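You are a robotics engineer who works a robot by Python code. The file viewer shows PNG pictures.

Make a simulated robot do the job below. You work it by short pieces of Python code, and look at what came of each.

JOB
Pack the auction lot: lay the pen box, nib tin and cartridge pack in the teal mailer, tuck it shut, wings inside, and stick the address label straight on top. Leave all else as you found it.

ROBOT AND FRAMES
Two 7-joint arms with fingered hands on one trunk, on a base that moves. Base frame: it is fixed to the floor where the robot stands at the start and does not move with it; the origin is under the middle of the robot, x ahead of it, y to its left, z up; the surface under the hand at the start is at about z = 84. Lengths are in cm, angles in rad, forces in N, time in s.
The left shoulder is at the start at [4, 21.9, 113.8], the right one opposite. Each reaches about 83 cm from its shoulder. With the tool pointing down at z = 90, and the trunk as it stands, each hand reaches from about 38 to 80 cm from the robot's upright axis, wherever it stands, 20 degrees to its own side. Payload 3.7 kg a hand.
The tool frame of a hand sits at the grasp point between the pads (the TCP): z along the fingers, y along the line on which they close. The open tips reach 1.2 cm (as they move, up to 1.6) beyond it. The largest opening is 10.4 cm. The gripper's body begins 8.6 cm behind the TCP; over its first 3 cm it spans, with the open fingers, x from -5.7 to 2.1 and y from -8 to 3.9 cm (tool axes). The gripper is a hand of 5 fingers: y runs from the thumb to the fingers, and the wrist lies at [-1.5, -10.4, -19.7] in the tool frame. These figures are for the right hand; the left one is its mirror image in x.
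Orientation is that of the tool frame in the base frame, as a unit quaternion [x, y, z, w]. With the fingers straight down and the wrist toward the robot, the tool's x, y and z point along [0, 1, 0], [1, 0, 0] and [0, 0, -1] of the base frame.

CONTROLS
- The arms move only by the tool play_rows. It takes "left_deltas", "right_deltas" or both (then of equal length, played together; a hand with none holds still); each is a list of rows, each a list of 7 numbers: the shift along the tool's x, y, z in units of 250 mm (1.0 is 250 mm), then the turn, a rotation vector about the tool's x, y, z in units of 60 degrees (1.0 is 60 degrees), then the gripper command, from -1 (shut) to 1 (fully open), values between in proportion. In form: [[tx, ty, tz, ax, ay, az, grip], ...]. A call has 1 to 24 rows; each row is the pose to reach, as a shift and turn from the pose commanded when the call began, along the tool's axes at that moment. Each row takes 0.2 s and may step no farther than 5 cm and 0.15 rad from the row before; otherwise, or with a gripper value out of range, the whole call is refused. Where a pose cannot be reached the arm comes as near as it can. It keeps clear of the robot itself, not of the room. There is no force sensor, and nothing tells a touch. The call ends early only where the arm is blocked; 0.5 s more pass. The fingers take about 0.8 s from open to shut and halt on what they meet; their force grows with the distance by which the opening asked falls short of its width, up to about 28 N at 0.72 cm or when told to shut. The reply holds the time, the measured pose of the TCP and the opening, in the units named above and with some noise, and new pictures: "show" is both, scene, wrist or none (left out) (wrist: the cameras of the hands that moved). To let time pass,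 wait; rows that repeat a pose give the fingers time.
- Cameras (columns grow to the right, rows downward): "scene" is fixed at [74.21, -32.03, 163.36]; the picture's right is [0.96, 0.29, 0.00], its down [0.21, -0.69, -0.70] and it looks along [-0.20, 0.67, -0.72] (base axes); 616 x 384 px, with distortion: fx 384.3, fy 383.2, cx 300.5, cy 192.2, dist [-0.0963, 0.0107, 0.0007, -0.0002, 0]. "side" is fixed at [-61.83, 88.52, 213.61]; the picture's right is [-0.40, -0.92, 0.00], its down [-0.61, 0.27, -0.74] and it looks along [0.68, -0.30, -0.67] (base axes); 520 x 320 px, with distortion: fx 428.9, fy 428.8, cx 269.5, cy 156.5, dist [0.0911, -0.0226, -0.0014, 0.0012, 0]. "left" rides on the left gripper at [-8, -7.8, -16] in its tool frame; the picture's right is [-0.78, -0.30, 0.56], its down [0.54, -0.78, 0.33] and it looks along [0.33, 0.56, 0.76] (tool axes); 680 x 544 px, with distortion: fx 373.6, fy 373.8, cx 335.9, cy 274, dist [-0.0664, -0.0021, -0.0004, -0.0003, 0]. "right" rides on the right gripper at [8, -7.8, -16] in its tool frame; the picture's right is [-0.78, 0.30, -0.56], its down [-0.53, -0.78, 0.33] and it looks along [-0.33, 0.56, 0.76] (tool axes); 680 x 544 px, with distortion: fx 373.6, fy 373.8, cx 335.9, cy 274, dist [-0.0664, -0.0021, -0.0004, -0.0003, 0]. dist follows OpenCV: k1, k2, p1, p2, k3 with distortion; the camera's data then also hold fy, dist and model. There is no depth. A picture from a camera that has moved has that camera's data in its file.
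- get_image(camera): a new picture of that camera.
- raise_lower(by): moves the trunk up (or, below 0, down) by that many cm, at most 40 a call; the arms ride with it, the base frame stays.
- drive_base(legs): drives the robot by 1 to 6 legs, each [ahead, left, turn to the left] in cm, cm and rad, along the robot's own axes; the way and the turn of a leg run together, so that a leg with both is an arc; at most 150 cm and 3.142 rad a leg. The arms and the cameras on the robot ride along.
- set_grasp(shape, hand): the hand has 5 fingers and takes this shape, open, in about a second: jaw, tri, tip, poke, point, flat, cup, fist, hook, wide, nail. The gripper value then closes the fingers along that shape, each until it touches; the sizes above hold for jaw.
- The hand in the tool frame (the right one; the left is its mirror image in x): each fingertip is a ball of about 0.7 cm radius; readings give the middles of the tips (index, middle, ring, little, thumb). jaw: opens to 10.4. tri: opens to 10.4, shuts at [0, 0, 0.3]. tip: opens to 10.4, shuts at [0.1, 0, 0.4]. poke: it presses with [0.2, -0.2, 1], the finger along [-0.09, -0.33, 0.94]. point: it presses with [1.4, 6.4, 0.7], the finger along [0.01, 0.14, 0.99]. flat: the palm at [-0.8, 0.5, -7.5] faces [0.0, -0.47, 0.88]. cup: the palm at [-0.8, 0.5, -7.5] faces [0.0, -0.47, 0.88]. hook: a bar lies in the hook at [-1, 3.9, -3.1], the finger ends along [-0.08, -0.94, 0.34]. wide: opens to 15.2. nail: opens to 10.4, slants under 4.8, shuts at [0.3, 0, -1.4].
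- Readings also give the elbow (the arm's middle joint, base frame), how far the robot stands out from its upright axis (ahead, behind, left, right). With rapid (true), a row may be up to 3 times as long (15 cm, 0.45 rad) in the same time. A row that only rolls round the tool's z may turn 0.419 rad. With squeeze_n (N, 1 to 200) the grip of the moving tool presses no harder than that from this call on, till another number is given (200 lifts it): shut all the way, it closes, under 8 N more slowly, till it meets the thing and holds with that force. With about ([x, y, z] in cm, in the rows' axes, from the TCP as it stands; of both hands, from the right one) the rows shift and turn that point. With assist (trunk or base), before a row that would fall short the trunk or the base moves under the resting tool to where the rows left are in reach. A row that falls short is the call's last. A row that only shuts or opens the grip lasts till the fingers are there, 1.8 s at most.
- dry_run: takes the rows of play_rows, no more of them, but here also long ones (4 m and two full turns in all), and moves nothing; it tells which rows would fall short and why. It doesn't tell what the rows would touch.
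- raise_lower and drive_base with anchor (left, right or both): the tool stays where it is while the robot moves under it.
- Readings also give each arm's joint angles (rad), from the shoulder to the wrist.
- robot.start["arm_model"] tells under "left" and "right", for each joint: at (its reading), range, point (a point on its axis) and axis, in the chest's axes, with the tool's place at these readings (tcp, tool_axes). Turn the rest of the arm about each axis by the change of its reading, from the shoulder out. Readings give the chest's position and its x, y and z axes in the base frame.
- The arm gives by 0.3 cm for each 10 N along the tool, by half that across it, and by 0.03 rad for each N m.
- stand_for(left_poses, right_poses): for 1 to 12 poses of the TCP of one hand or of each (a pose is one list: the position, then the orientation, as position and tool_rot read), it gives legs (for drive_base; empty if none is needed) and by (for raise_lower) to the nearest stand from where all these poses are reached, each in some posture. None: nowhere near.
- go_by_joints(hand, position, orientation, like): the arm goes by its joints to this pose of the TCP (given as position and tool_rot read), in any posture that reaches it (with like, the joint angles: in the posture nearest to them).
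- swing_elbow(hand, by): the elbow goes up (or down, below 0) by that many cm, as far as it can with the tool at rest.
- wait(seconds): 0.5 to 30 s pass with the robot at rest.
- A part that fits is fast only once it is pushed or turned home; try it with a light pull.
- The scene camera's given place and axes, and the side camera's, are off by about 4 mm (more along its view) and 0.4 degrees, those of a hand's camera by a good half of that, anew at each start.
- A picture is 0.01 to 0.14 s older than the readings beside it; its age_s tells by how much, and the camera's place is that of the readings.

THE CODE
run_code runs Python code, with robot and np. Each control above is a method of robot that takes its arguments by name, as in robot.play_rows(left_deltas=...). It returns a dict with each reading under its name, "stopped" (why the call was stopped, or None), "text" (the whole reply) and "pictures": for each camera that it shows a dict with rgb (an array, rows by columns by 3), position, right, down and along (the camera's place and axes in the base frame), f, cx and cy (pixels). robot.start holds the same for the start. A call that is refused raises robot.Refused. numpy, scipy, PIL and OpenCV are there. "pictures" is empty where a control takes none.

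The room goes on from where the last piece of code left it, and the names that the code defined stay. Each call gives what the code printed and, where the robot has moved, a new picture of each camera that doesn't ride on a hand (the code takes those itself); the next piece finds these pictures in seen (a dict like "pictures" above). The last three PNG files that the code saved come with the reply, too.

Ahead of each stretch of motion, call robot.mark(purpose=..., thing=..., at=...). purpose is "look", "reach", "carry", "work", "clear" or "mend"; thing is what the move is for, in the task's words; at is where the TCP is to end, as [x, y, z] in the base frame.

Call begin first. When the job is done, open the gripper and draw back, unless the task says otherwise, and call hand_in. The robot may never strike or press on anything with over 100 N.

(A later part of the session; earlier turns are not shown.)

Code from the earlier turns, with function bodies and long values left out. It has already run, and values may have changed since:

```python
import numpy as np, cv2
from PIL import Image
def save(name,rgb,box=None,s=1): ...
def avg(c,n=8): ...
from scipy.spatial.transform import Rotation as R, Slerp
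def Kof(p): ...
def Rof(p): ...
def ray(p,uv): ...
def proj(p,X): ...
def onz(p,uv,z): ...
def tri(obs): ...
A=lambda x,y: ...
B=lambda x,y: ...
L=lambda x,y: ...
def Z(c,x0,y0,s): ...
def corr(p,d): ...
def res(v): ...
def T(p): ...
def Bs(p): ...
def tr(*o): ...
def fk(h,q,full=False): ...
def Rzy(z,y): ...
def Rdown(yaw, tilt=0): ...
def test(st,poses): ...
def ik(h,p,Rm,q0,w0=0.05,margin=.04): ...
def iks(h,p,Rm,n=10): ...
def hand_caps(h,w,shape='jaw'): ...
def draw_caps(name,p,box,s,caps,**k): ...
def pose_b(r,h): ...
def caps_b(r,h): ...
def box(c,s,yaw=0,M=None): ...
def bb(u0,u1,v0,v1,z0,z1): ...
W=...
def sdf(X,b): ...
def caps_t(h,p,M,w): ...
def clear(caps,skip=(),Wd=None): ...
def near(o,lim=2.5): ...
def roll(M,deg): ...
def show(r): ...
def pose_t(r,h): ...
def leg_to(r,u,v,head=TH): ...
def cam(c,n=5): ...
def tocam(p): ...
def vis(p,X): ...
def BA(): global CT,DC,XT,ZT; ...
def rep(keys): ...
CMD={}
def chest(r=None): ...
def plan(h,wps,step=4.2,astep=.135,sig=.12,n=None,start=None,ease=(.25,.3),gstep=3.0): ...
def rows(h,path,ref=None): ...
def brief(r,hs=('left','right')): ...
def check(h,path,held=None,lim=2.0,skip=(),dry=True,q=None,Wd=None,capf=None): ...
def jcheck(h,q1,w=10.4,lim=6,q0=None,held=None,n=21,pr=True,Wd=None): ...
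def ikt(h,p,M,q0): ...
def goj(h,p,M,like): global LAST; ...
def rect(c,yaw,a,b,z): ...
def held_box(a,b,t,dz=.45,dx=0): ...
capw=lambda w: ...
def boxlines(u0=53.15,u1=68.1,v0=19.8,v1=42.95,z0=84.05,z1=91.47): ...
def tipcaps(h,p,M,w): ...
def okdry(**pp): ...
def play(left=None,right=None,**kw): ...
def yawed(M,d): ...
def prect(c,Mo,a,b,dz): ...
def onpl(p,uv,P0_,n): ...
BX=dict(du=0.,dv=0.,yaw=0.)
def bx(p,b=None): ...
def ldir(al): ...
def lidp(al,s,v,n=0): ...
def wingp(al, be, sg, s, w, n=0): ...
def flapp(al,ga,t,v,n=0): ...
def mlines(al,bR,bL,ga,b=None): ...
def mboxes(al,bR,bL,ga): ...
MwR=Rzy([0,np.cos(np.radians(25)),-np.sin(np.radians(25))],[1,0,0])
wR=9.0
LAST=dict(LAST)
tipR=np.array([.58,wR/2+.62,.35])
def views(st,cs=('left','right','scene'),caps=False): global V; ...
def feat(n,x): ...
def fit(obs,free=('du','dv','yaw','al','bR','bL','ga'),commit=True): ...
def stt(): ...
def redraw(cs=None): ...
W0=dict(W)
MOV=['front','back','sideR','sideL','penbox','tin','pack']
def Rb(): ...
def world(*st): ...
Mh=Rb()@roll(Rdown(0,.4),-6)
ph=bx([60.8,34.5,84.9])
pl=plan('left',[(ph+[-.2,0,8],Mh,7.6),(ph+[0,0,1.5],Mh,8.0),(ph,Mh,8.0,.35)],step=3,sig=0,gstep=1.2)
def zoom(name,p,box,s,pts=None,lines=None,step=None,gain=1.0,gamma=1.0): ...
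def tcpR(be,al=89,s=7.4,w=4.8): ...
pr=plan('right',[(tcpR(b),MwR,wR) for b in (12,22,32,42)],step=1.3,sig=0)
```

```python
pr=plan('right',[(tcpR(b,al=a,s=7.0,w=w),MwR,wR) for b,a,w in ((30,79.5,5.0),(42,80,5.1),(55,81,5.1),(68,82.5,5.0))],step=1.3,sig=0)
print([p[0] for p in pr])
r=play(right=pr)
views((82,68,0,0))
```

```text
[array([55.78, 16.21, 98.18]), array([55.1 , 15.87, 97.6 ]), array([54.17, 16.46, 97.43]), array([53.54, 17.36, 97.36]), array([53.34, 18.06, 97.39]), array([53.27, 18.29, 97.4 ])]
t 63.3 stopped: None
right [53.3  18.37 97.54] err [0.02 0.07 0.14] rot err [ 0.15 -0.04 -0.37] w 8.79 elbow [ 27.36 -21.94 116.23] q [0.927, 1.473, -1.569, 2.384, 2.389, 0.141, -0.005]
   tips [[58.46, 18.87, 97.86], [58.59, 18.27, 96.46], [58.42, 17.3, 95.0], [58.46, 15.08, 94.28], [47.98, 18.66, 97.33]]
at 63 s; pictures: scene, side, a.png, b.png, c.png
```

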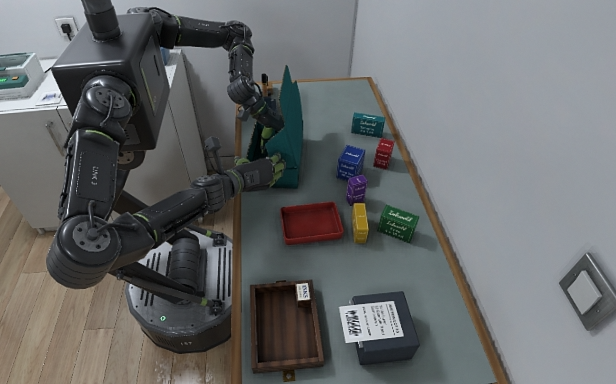

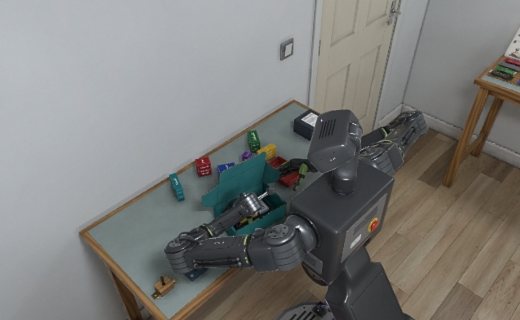

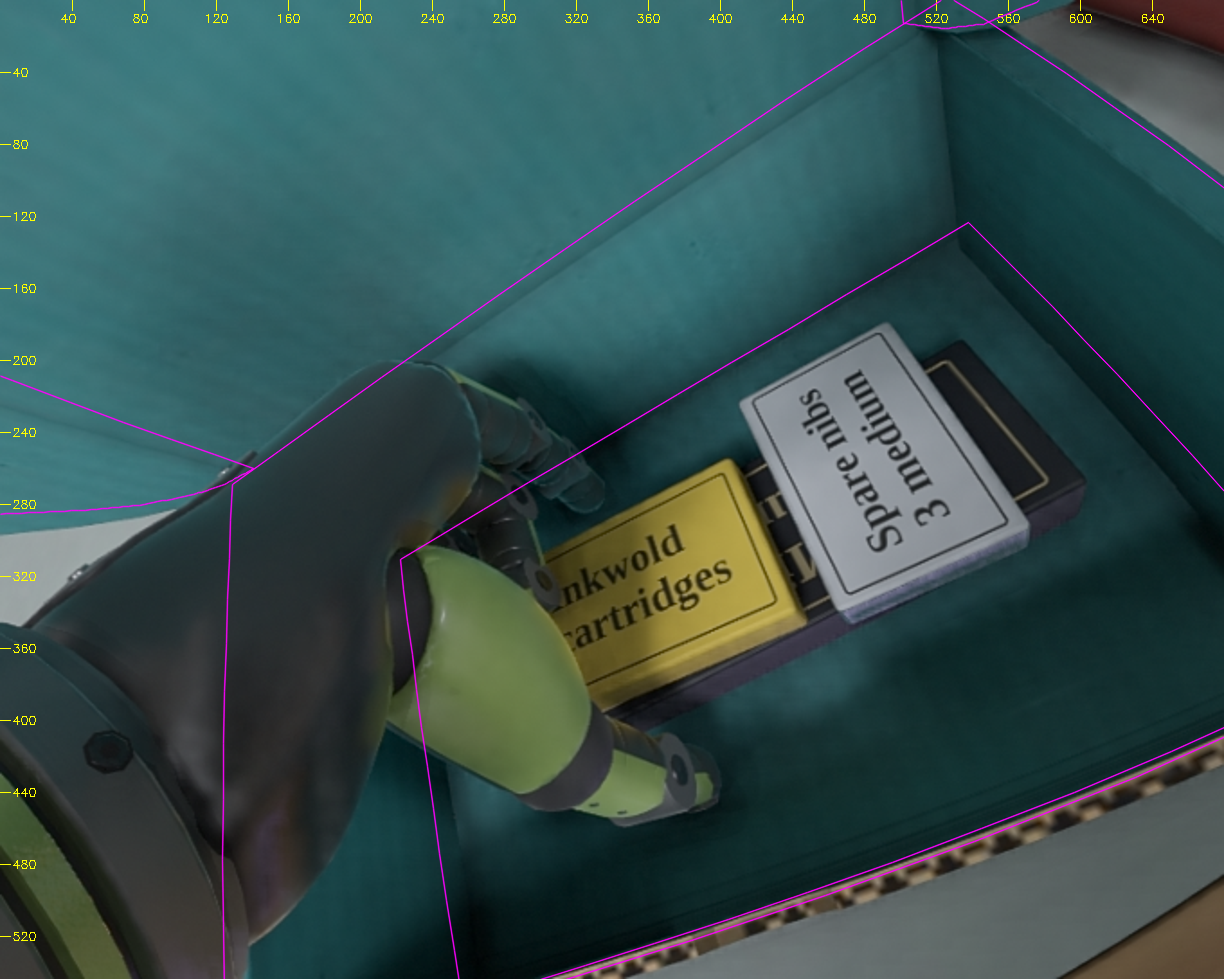

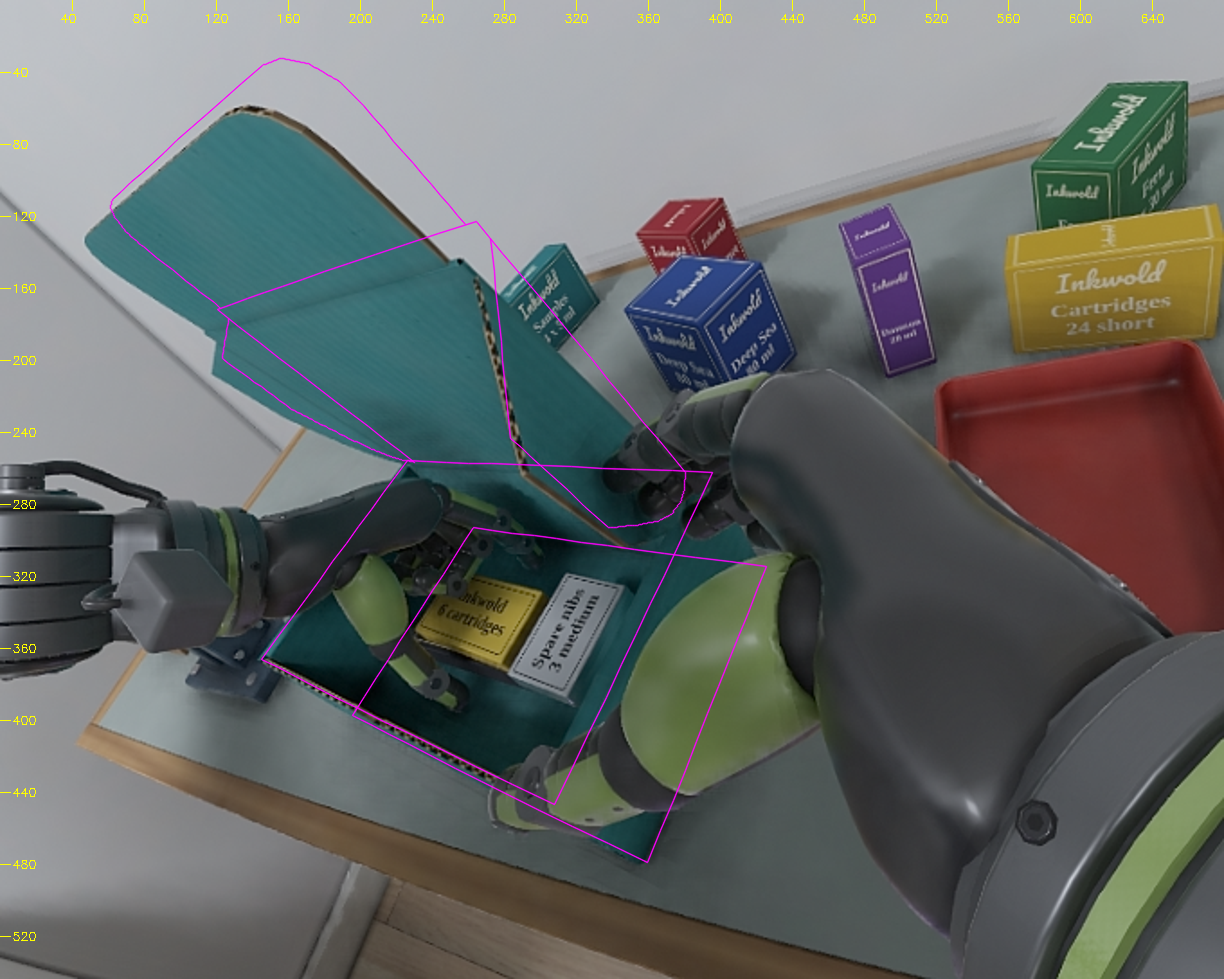

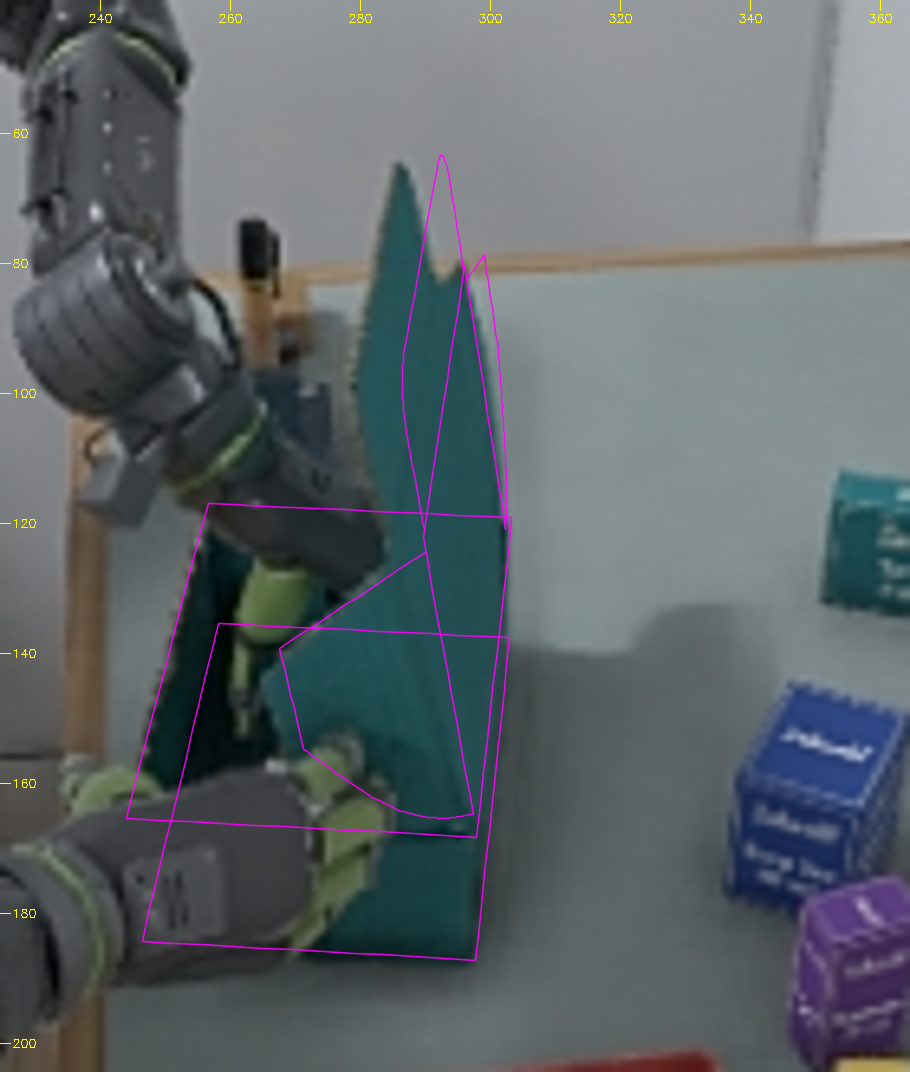

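```python
fit({'right':[('lidR',(461,259)),('wRt',(523,474)),('wRb',(622,546)),('FL',(263,659)),('wLt',(212,373)),('lidL',(204,331))],
     'scene':[('wLt',(462,263)),('wRt',(260,680))]},free=('al','bR','yaw','du'))
pr=plan('right',[(tcpR(b,al=a,s=7.2,w=w),MwR,wR) for b,a,w in ((78,81,4.8),(90,82,4.8),(103,83,4.8),(116,84,4.8))],step=1.3,sig=0)
check('right',pr,lim=2,dry=False,Wd=world(),skip=('wingR','wingR2'))
r=play(right=pr)
views((82,116,0,0))
```

```text
{'du': -1.79, 'dv': 0.78, 'yaw': -10.02, 'al': 76.2, 'bR': 63.21, 'bL': 0.84, 'ga': -0.49} res mm [1.7 0.7 1.  1.4 0.3 0.7 2.6 4.1]
right 5 rows; ik err 0.0 q end [ 1.14  1.32 -1.77  2.41  2.75  0.3  -0.33] elbow [ 31.65 -21.24 114.62] 
   near {}
t 65.6 stopped: None
right [53.77 22.42 97.78] err [-0.02  0.14  0.09] rot err [ 0.23 -0.21  0.01] w 9.02 elbow [ 31.47 -21.17 114.72] q [1.119, 1.33, -1.754, 2.416, 2.728, 0.298, -0.314]
   tips [[58.99, 23.04, 98.11], [59.06, 22.36, 96.71], [58.91, 21.39, 95.26], [58.96, 19.17, 94.53], [48.45, 22.67, 97.55]]
at 66 s; pictures: scene, side, a.png, b.png, c.png
```

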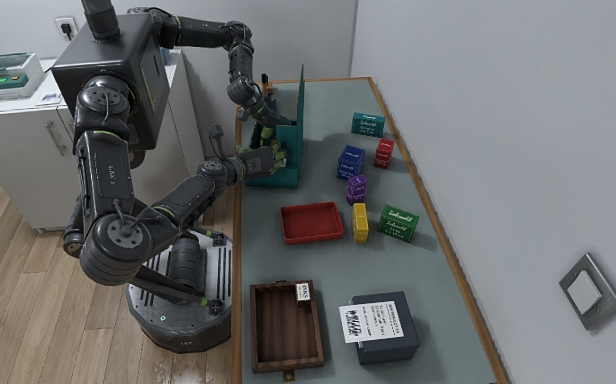

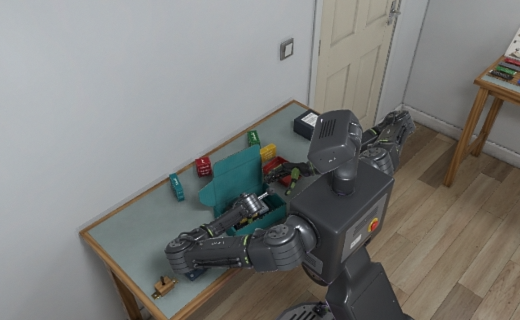

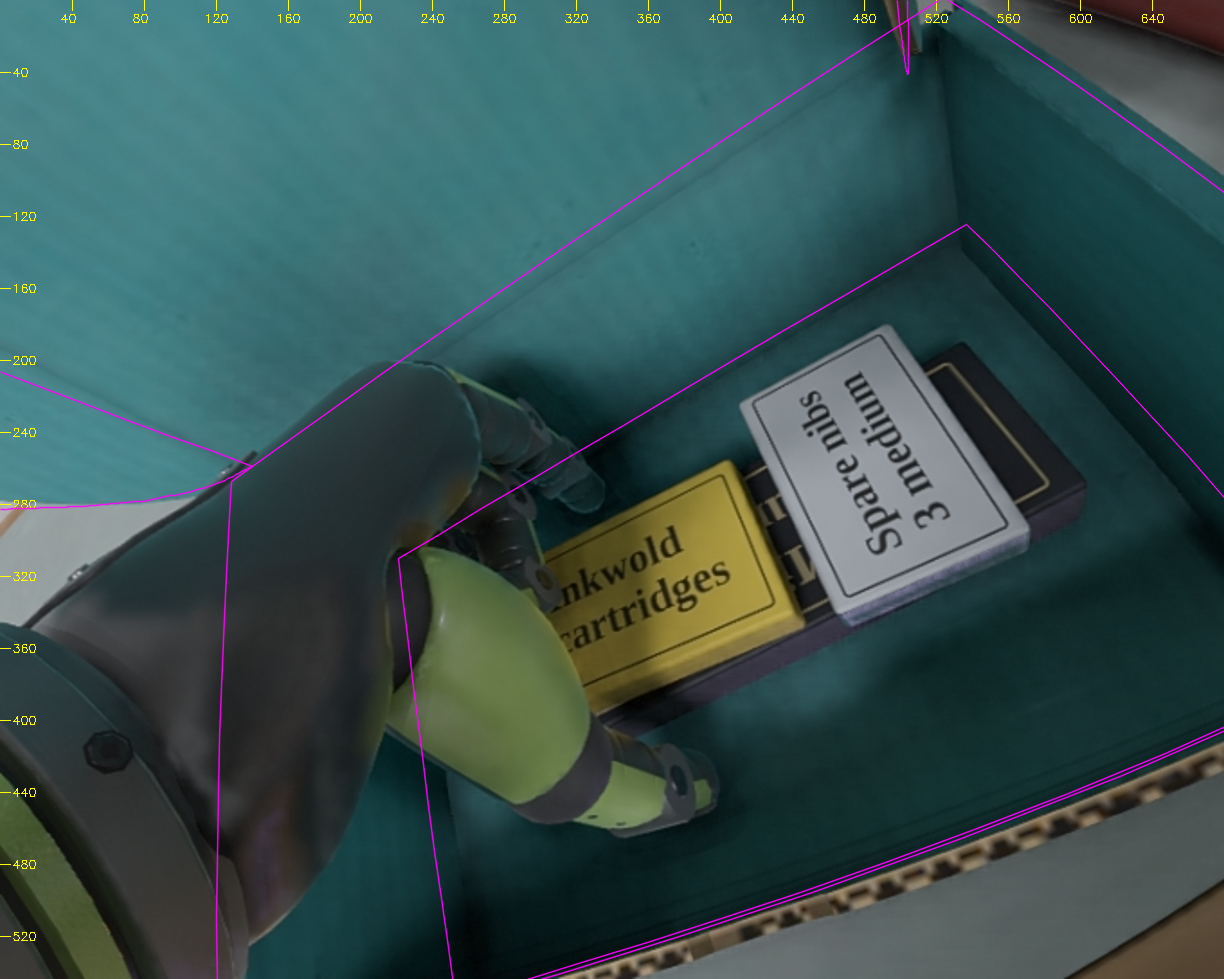

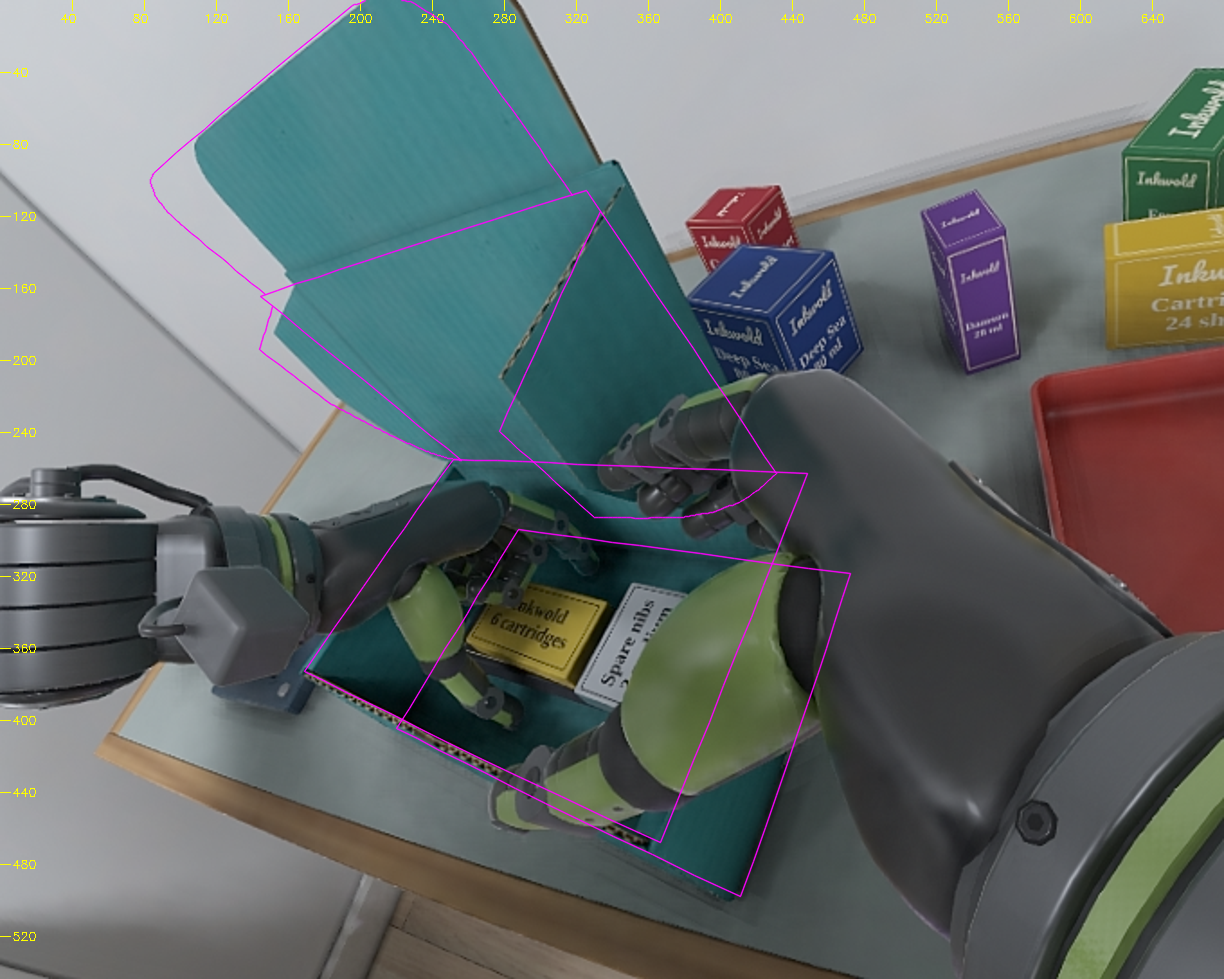

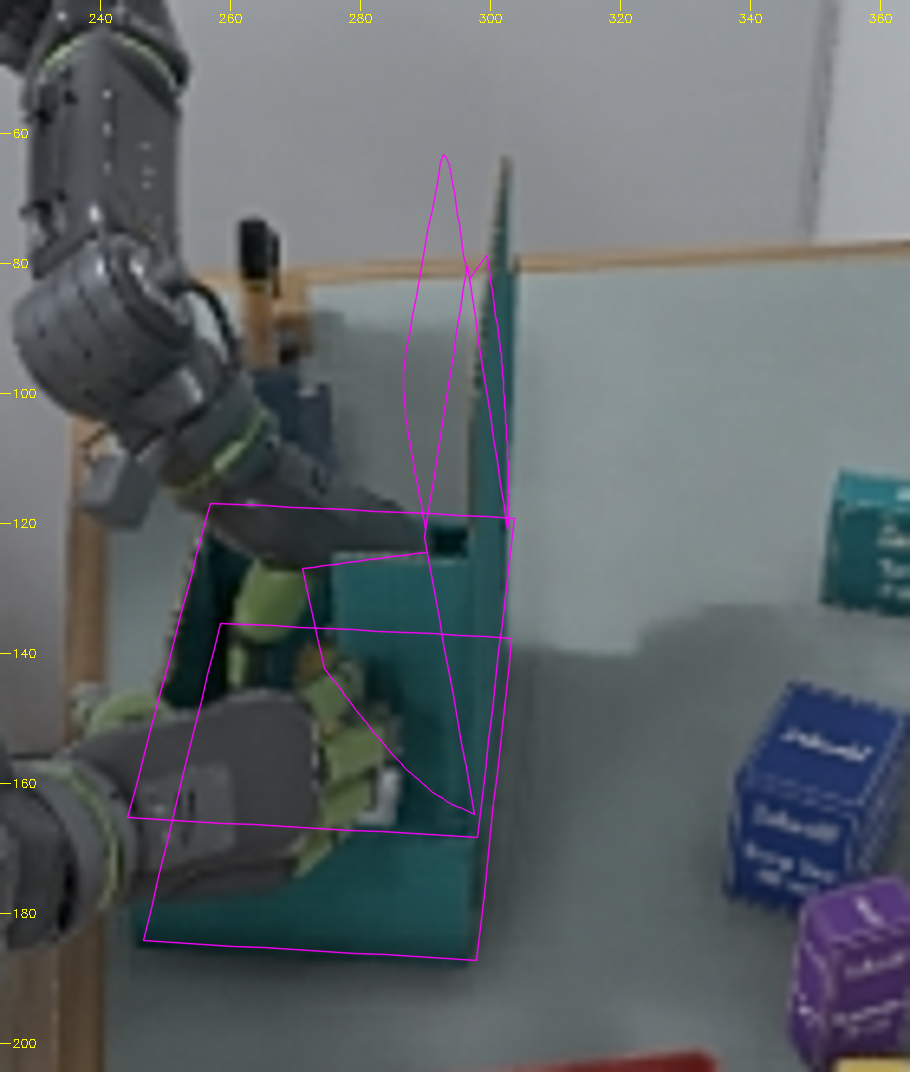

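```python
fit({'right':[('lidR',(616,160)),('wRt',(501,377)),('wRb',(585,490)),('FL',(303,673)),('FR',(652,848)),('wLt',(274,333)),('lidL',(285,270))],
     'scene':[('wLt',(514,257)),('wRt',(333,552))]},free=('al','bR','yaw','du'))
pr=plan('right',[(tcpR(b,al=a,s=7.2,w=w),MwR,wR) for b,a,w in ((120,90,5.4),(128,91,5.2))],step=1.0,sig=0)
r=play(right=pr)
V1={c:cam(c,3) for c in('right','scene')}
robot.mark(purpose='clear',thing='right wing of the mailer',at=Bs(tcpR(60,90,7.2,5.2)).tolist())
pr=plan('right',[(tcpR(b,al=90,s=7.2,w=5.2),MwR,wR) for b in (110,90,70)],step=1.8,sig=0)
r=play(right=pr)
views((90,95,0,0),cs=('right','scene'))
zoom('c.png',V1['right'],(0,0,680,544),1.8,gamma=.75,lines=mlines(91,128,0,0))
```

```text
{'du': -2.0, 'dv': 0.78, 'yaw': -10.5, 'al': 89.57, 'bR': 117.85, 'bL': 0.84, 'ga': -0.49} res mm [2.4 0.8 0.7 0.4 1.6 0.8 1.  1.1 0.8]
t 66.9 stopped: None
right [54.65 23.41 98.42] err [0.03 0.13 0.12] rot err [ 0.31 -0.04  0.04] w 8.77 elbow [ 33.56 -20.51 115.59] q [1.309, 1.278, -1.916, 2.416, 2.74, 0.344, -0.267]
   tips [[59.86, 23.98, 98.84], [59.94, 23.36, 97.34], [59.78, 22.39, 95.88], [59.83, 20.17, 95.15], [49.33, 23.67, 98.21]]
t 68.4 stopped: None
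right [53.79 18.49 98.3 ] err [0.18 0.22 0.08] rot err [ 0.31 -0.04  0.04] w 9.0 elbow [ 27.71 -22.06 116.75] q [1.147, 1.475, -1.759, 2.389, 2.447, 0.134, -0.026]
   tips [[58.91, 19.14, 98.7], [59.08, 18.44, 97.22], [58.93, 17.47, 95.76], [58.98, 15.25, 95.03], [48.47, 18.75, 98.09]]
at 68 s; pictures: scene, side, a.png, b.png, c.png
```

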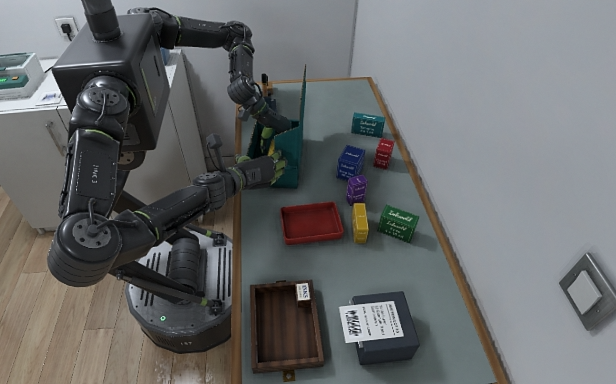

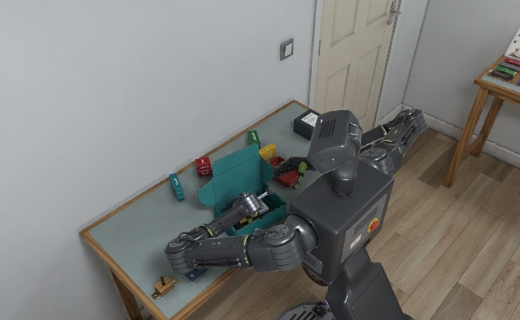

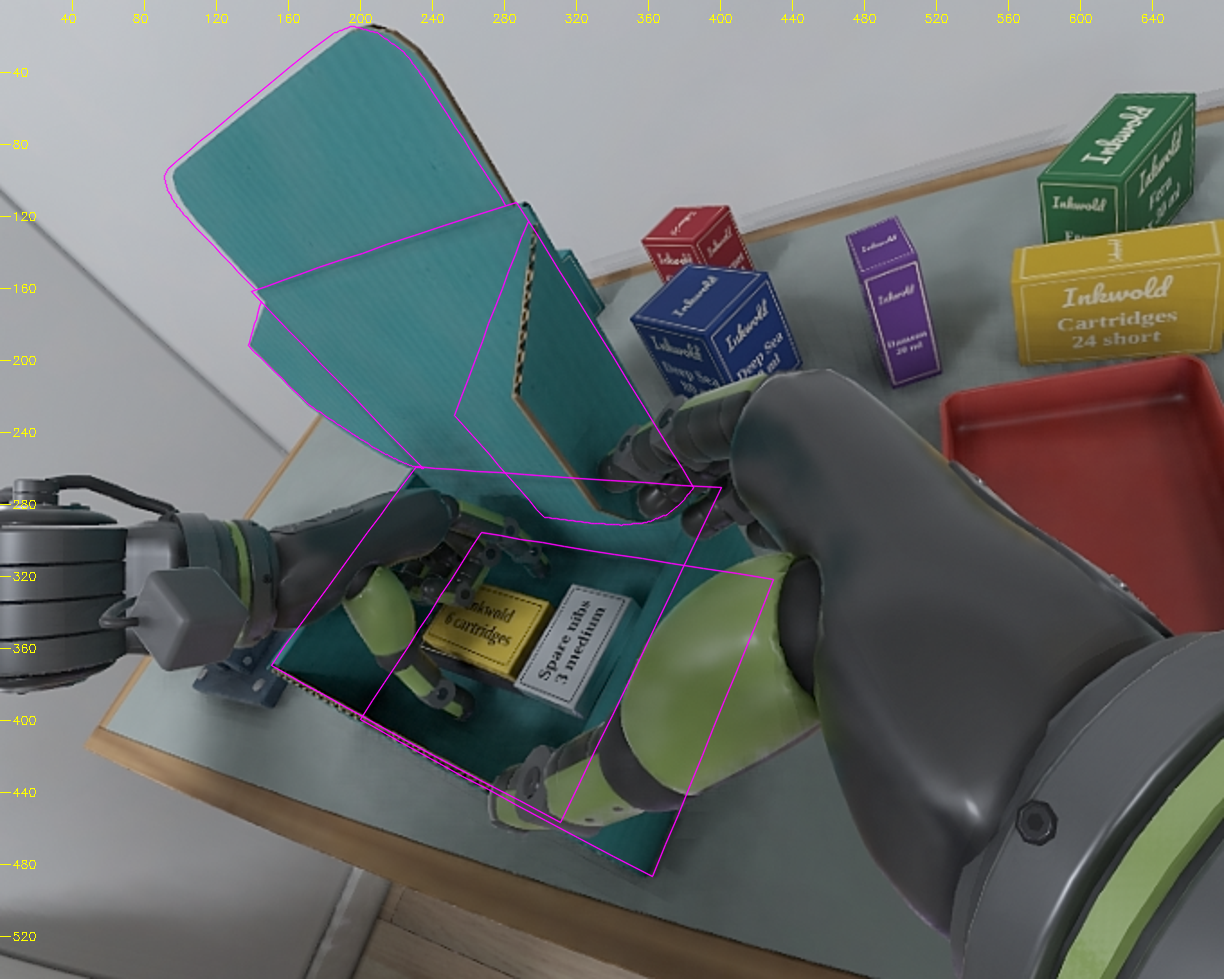

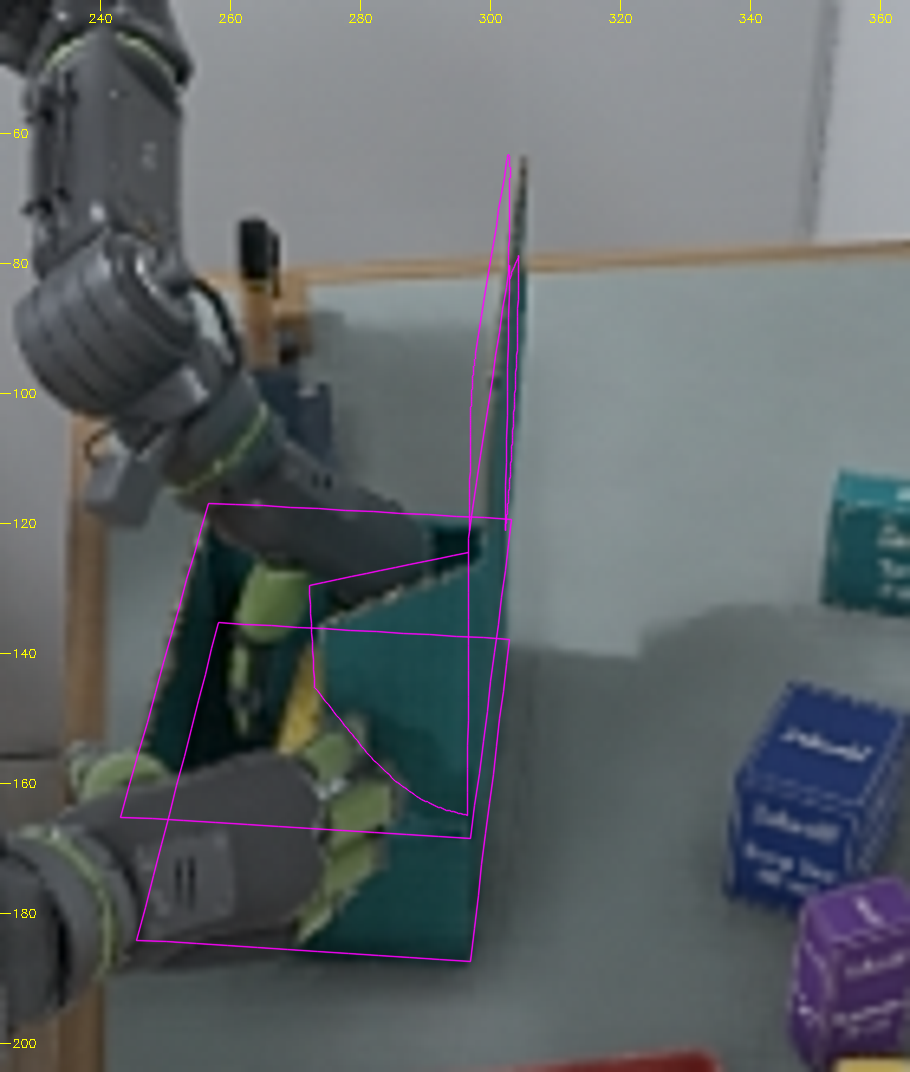

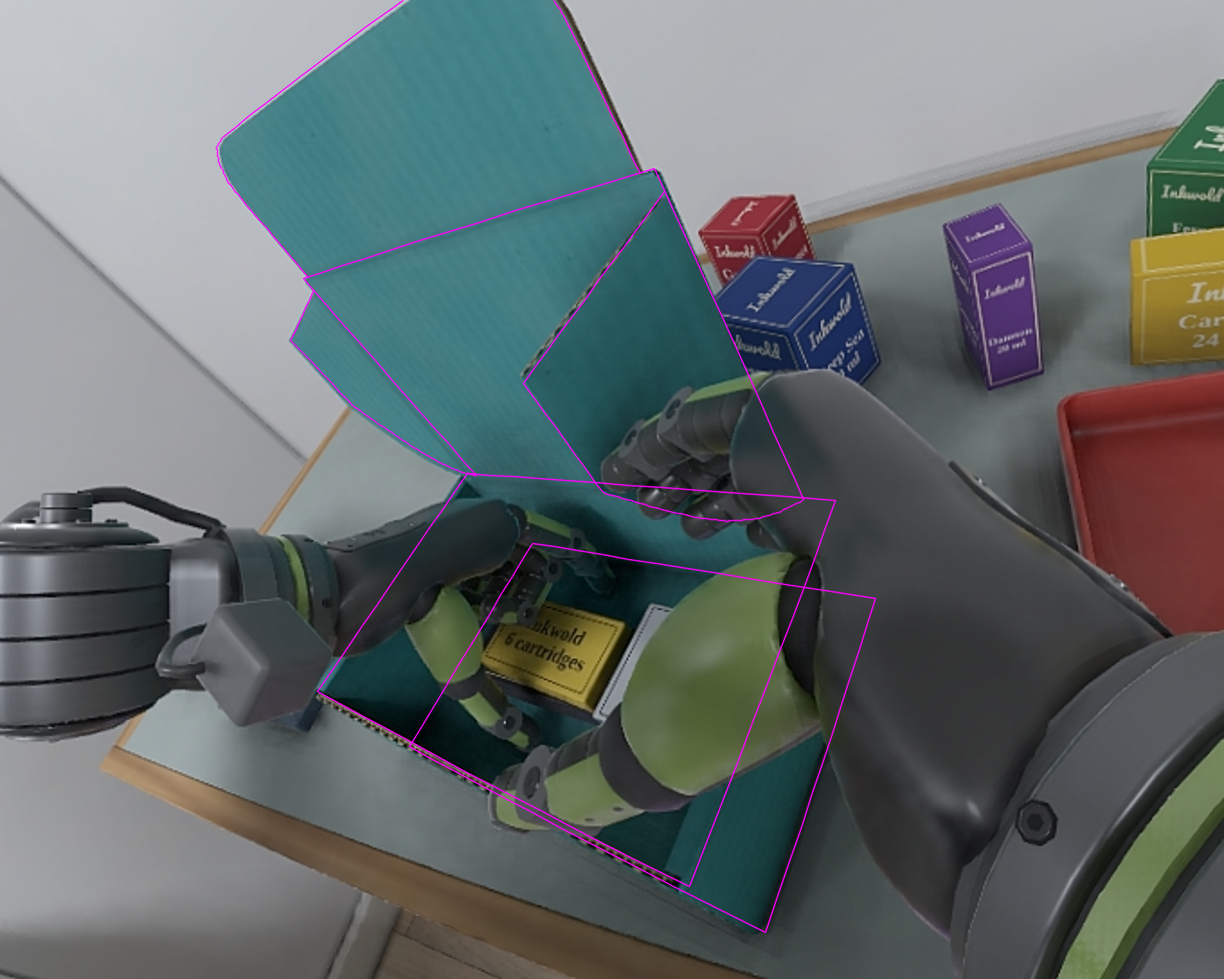

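```python
pr=plan('right',[(tcpR(b,al=90,s=7.2,w=5.2),MwR,wR) for b in (55,40,25)],step=1.8,sig=0)
r=play(right=pr)
views((90,60,0,0),cs=('right','scene'))
```

```text
t 70.0 stopped: None
right [56.28 15.4  98.24] err [-0.    0.16  0.02] rot err [ 0.14 -0.08 -0.02] w 8.99 elbow [ 25.79 -22.35 115.06] q [0.257, 1.463, -0.77, 2.269, 2.14, -0.059, 0.286]
   tips [[61.4, 16.05, 98.64], [61.58, 15.34, 97.16], [61.42, 14.37, 95.71], [61.47, 12.15, 94.98], [50.96, 15.66, 98.03]]
at 70 s; pictures: scene, side, a.png, b.png
```

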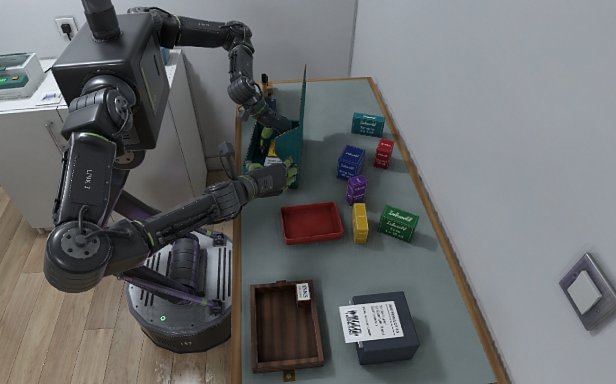

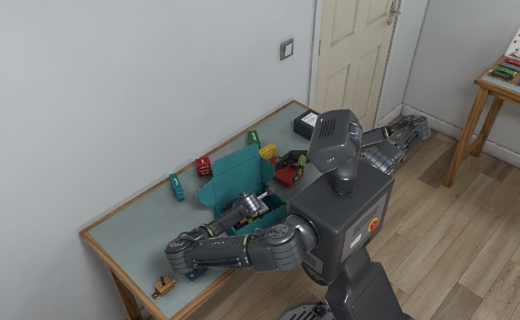

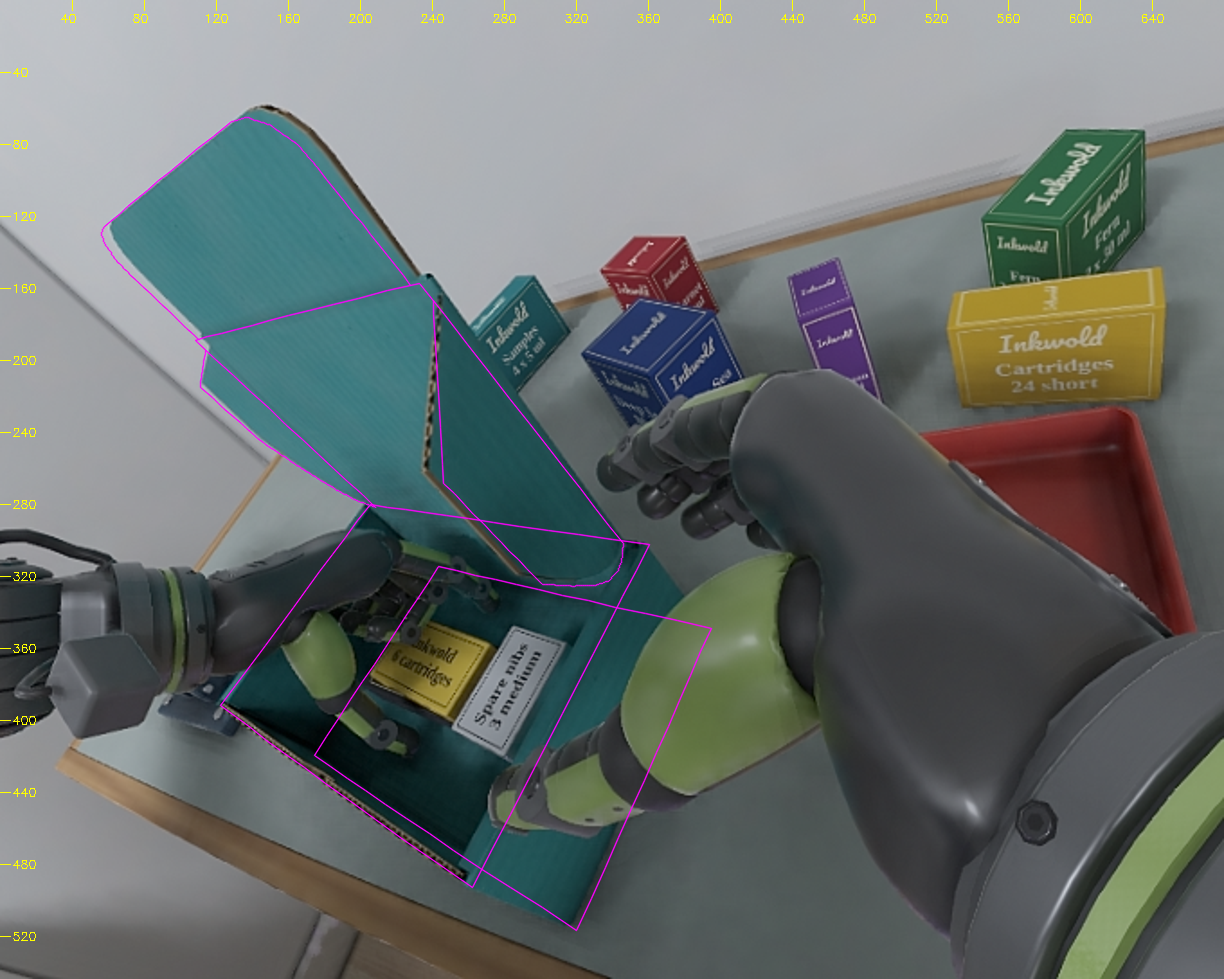

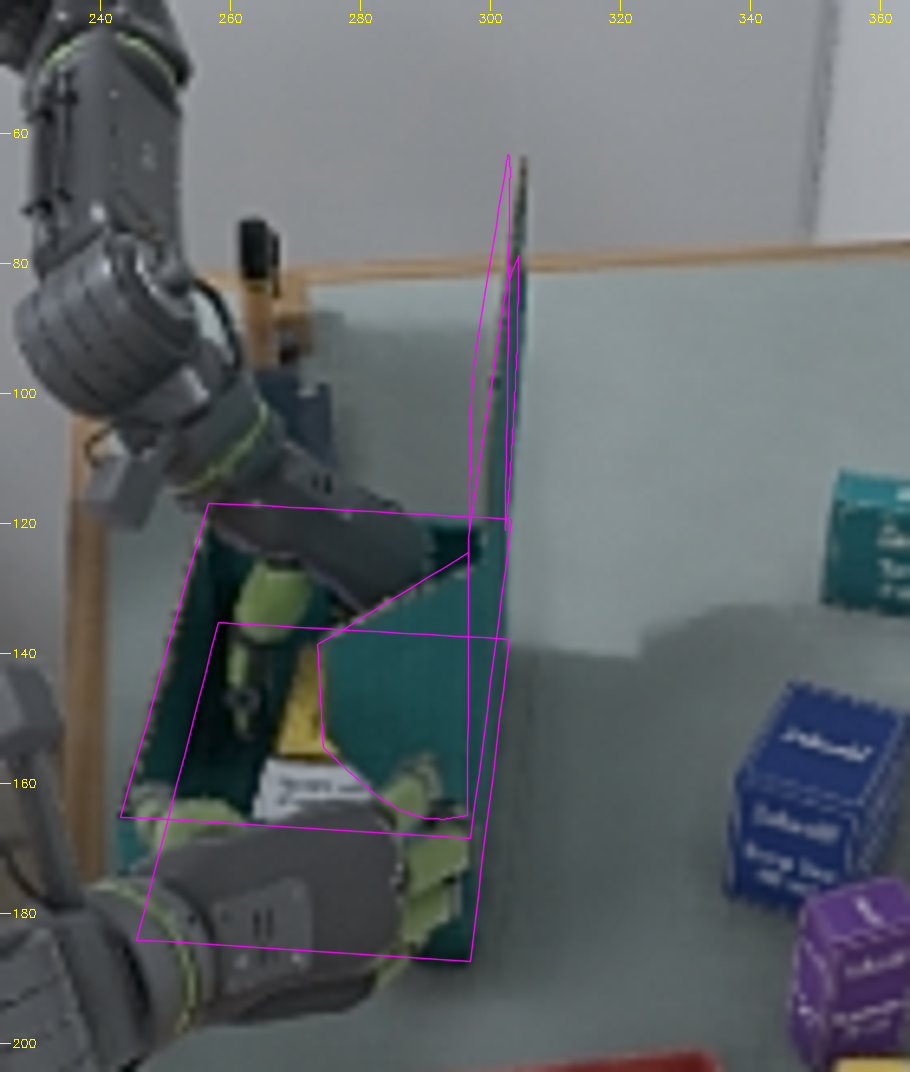

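```python
fit({'right':[('lidR',(429,274)),('wRt',(425,472)),('wRb',(519,577)),('FL',(221,706)),('FR',(468,880)),('BR',(647,546)),('wLt',(203,385)),('lidL',(200,338))],
     'scene':[('wLt',(524,256)),('wRt',(319,628))]})
redraw()
```

```text
{'du': -1.98, 'dv': 0.86, 'yaw': -10.32, 'al': 91.91, 'bR': 67.07, 'bL': 0.58, 'ga': -0.49} res mm [0.9 1.  1.  0.9 2.6 1.1 1.2 2.3 0.9 1. ]
at 70 s; pictures: a.png, b.png
```

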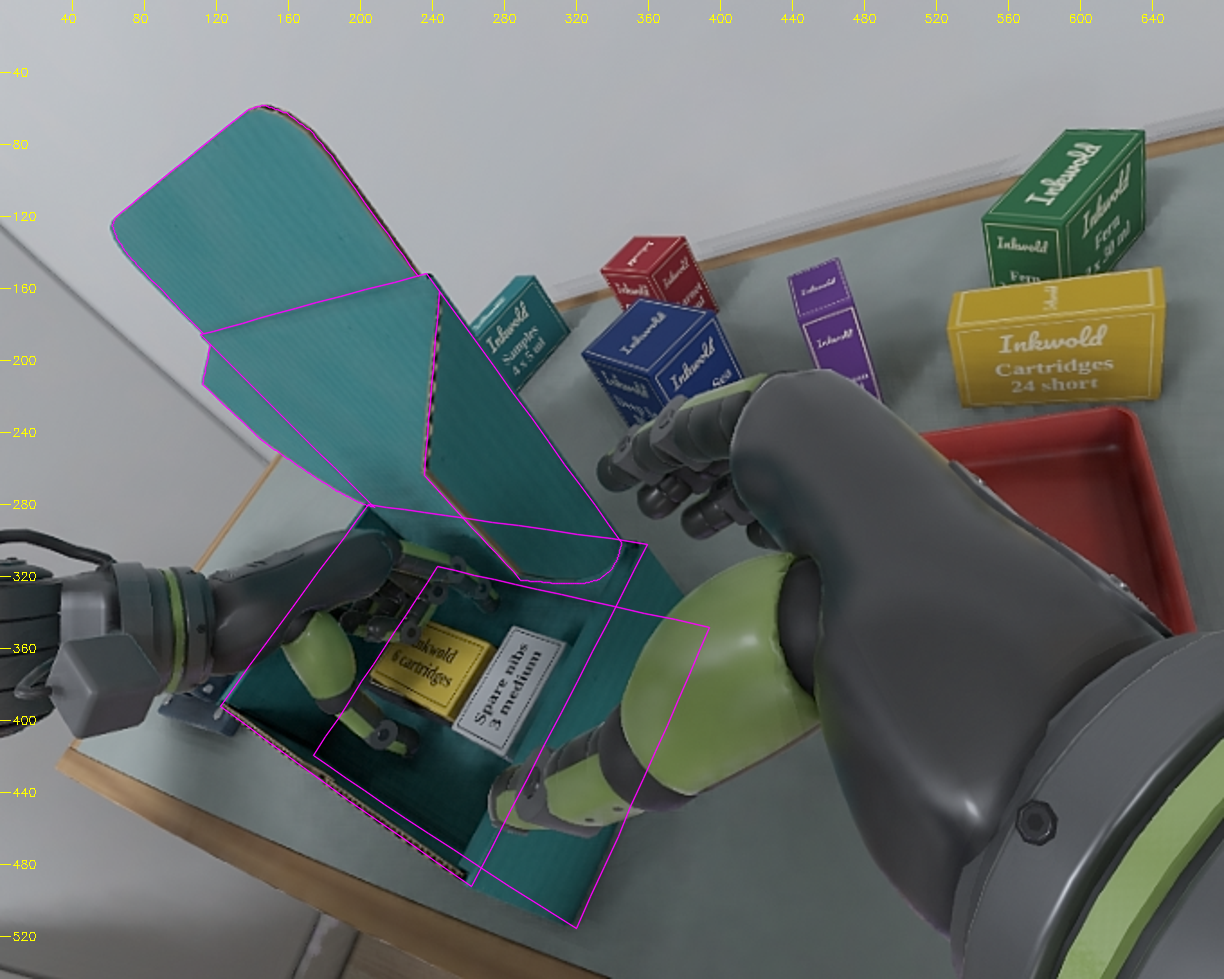

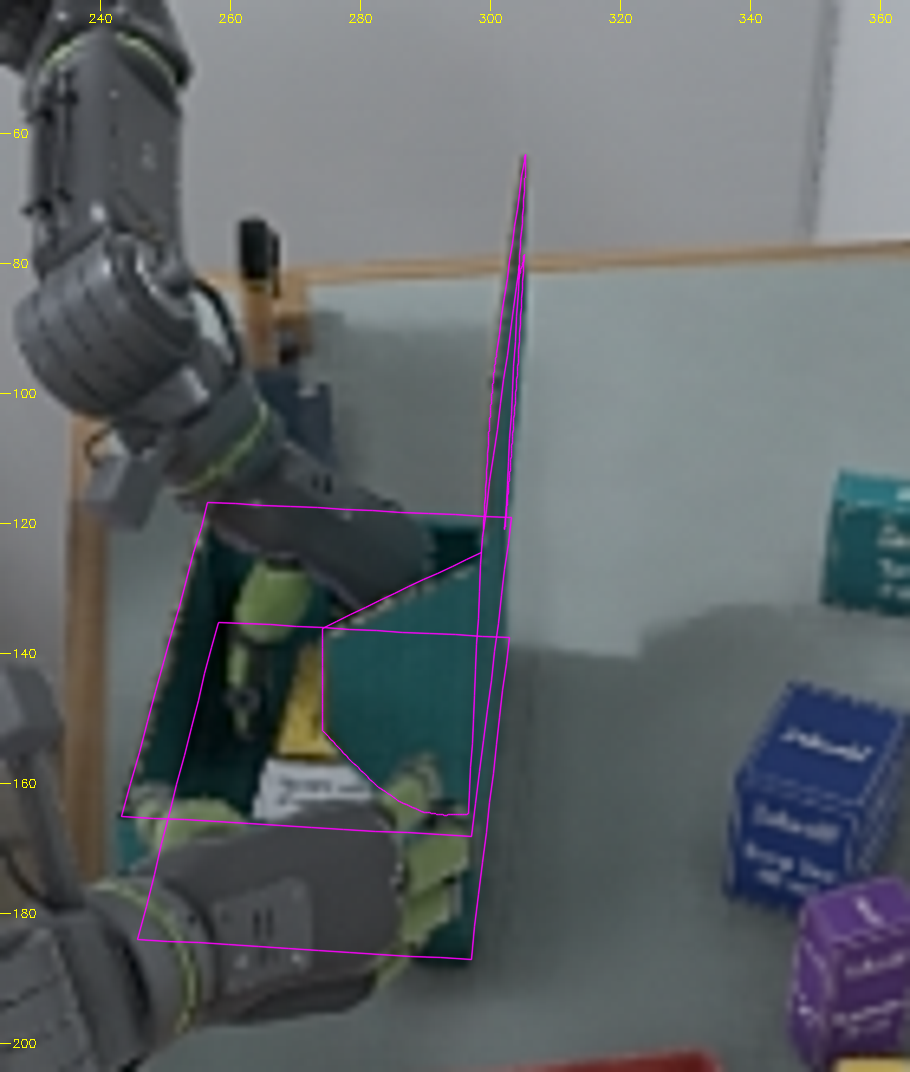

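```python
def arm_caps(h,r=None):
    r=r or LAST;c,Rc=chest(r);pts=fk(h,np.array(r[h+'_joint angles']),True)[2]@Rc.T+c
    return [('fore',pts[3],pts[5],4.3),('upper',pts[1],pts[3],5.5)]
def capdist(A,B):
    t=np.linspace(0,1,9)[:,None];f=lambda C:(np.concatenate([a+t*(b-a) for n,a,b,r in C]),np.repeat([c[3] for c in C],9),np.repeat([c[0] for c in C],9))
    (X,ra,na),(Y,rb,nb)=f(A),f(B);D=np.linalg.norm(X[:,None]-Y[None],axis=2)-ra[:,None]-rb[None];i,j=np.unravel_index(D.argmin(),D.shape)
    return round(float(D[i,j]),1),str(na[i]),str(nb[j])
Lc=tipcaps('left',*pose_t(LAST,'left'),8.1)+arm_caps('left')
c,Rc=chest()
for t0,t1,ro,vv in [(15,20,0,-4),(25,25,0,-4),(25,25,-15,-4),(20,20,-15,-2),(30,30,-20,-2)]:
    q=np.array(LAST['right_joint angles']);print(t0,t1,ro,vv)
    for ga in(0,40,80,108):
        M=Rb()@roll(Rdown(0,t0+(t1-t0)*ga/108),ro);p=bx(flapp(90,ga,6.4,vv,.3))
        q,e=ikt('right',p,M,q if ga else [1.3,.9,-1.2,2,1,-1.6,1]);pts=fk('right',q,True)[2]@Rc.T+c
        print('  ',ga,p,round(e,1),q,pts[3],capdist(caps_t('right',p,M,0)+[('fore',pts[3],pts[5],4.3)],Lc))
```

```text
15 20 0 -4
   0 [ 65.35  26.95 112.45] 0.0 [ 1.67  0.37 -1.33  2.07  0.86 -1.97  1.63] [ 53.09  -0.35 122.68] (14.3, 'th', 'cam')
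   40 [ 61.23  27.7  111.15] 0.0 [ 1.8   0.34 -1.48  2.21  0.96 -1.97  1.88] [ 52.73   0.6  126.34] (10.1, 'th', 'cam')
   80 [ 58.9   28.13 107.46] 0.0 [ 1.82  0.28 -1.63  2.3   0.94 -1.97  2.07] [ 53.07   2.4  126.8 ] (6.0, 'th', 'cam')
   108 [ 58.97  28.12 104.36] 0.0 [ 1.77  0.26 -1.73  2.31  0.83 -1.97  2.13] [ 53.59   3.08 125.09] (3.5, 'th', 'cam')
25 25 0 -4
   0 [ 65.35  26.95 112.45] 0.0 [ 1.73  0.36 -1.48  2.17  0.73 -1.97  1.75] [ 52.91  -0.15 124.37] (12.9, 'cam', 'fore')
   40 [ 61.23  27.7  111.15] 0.0 [ 1.89  0.3  -1.63  2.27  0.88 -1.97  2.  ] [ 52.35   1.76 128.81] (9.8, 'th', 'cam')
   80 [ 58.9   28.13 107.46] 0.0 [ 1.91  0.22 -1.76  2.34  0.9  -1.97  2.2 ] [ 52.68   4.2  129.32] (5.4, 'th', 'cam')
   108 [ 58.97  28.12 104.36] 0.0 [ 1.85  0.19 -1.84  2.34  0.82 -1.96  2.25] [ 53.34   4.92 127.49] (3.1, 'th', 'cam')
25 25 -15 -4
   0 [ 65.35  26.95 112.45] 0.0 [ 1.99  0.19 -1.73  2.01  0.98 -1.97  1.81] [ 51.91   5.19 131.71] (10.7, 'cam', 'fore')
   40 [ 61.23  27.7  111.15] 0.0 [ 2.08  0.11 -1.79  2.11  1.13 -1.97  2.01] [ 50.9    7.6  134.27] (8.5, 'cam', 'fore')
   80 [ 58.9   28.13 107.46] 0.0 [ 2.06  0.03 -1.86  2.16  1.15 -1.97  2.18] [ 51.24  10.18 133.65] (4.7, 'cam', 'fore')
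   108 [ 58.97  28.12 104.36] 0.0 [ 2.   -0.   -1.93  2.16  1.1  -1.96  2.24] [ 52.06  11.16 131.8 ] (1.7, 'cam', 'fore')
20 20 -15 -2
   0 [ 65.71  28.92 112.45] 0.0 [ 1.94  0.15 -1.66  1.9   1.01 -1.97  1.72] [ 52.53   6.4  130.51] (12.0, 'cam', 'fore')
   40 [ 61.59  29.67 111.15] 0.0 [ 2.02  0.09 -1.72  2.    1.15 -1.97  1.91] [ 51.64   8.27 132.86] (9.6, 'cam', 'fore')
   80 [ 59.26  30.1  107.46] 0.0 [ 2.    0.03 -1.79  2.07  1.17 -1.97  2.07] [ 51.99  10.28 132.06] (5.7, 'cam', 'fore')
   108 [ 59.33  30.08 104.36] 0.0 [ 1.94  0.   -1.85  2.07  1.12 -1.95  2.12] [ 52.66  11.01 130.3 ] (2.6, 'cam', 'fore')
30 30 -20 -2
   0 [ 65.71  28.92 112.45] 0.0 [ 2.07  0.03 -1.85  1.92  1.03 -1.97  1.88] [ 51.05  10.14 134.03] (8.6, 'cam', 'fore')
   40 [ 61.59  29.67 111.15] 0.0 [ 2.15 -0.06 -1.89  2.    1.18 -1.97  2.06] [ 49.63  12.82 136.09] (6.2, 'cam', 'fore')
   80 [ 59.26  30.1  107.46] 0.0 [ 2.13 -0.15 -1.95  2.05  1.23 -1.97  2.22] [ 49.71  15.56 135.09] (2.3, 'cam', 'fore')
   108 [ 59.33  30.08 104.36] 0.0 [ 2.06 -0.18 -2.01  2.04  1.19 -1.96  2.28] [ 50.48  16.68 133.16] (-0.6, 'cam', 'fore')
at 70 s; pictures: none, as the robot has not moved
```

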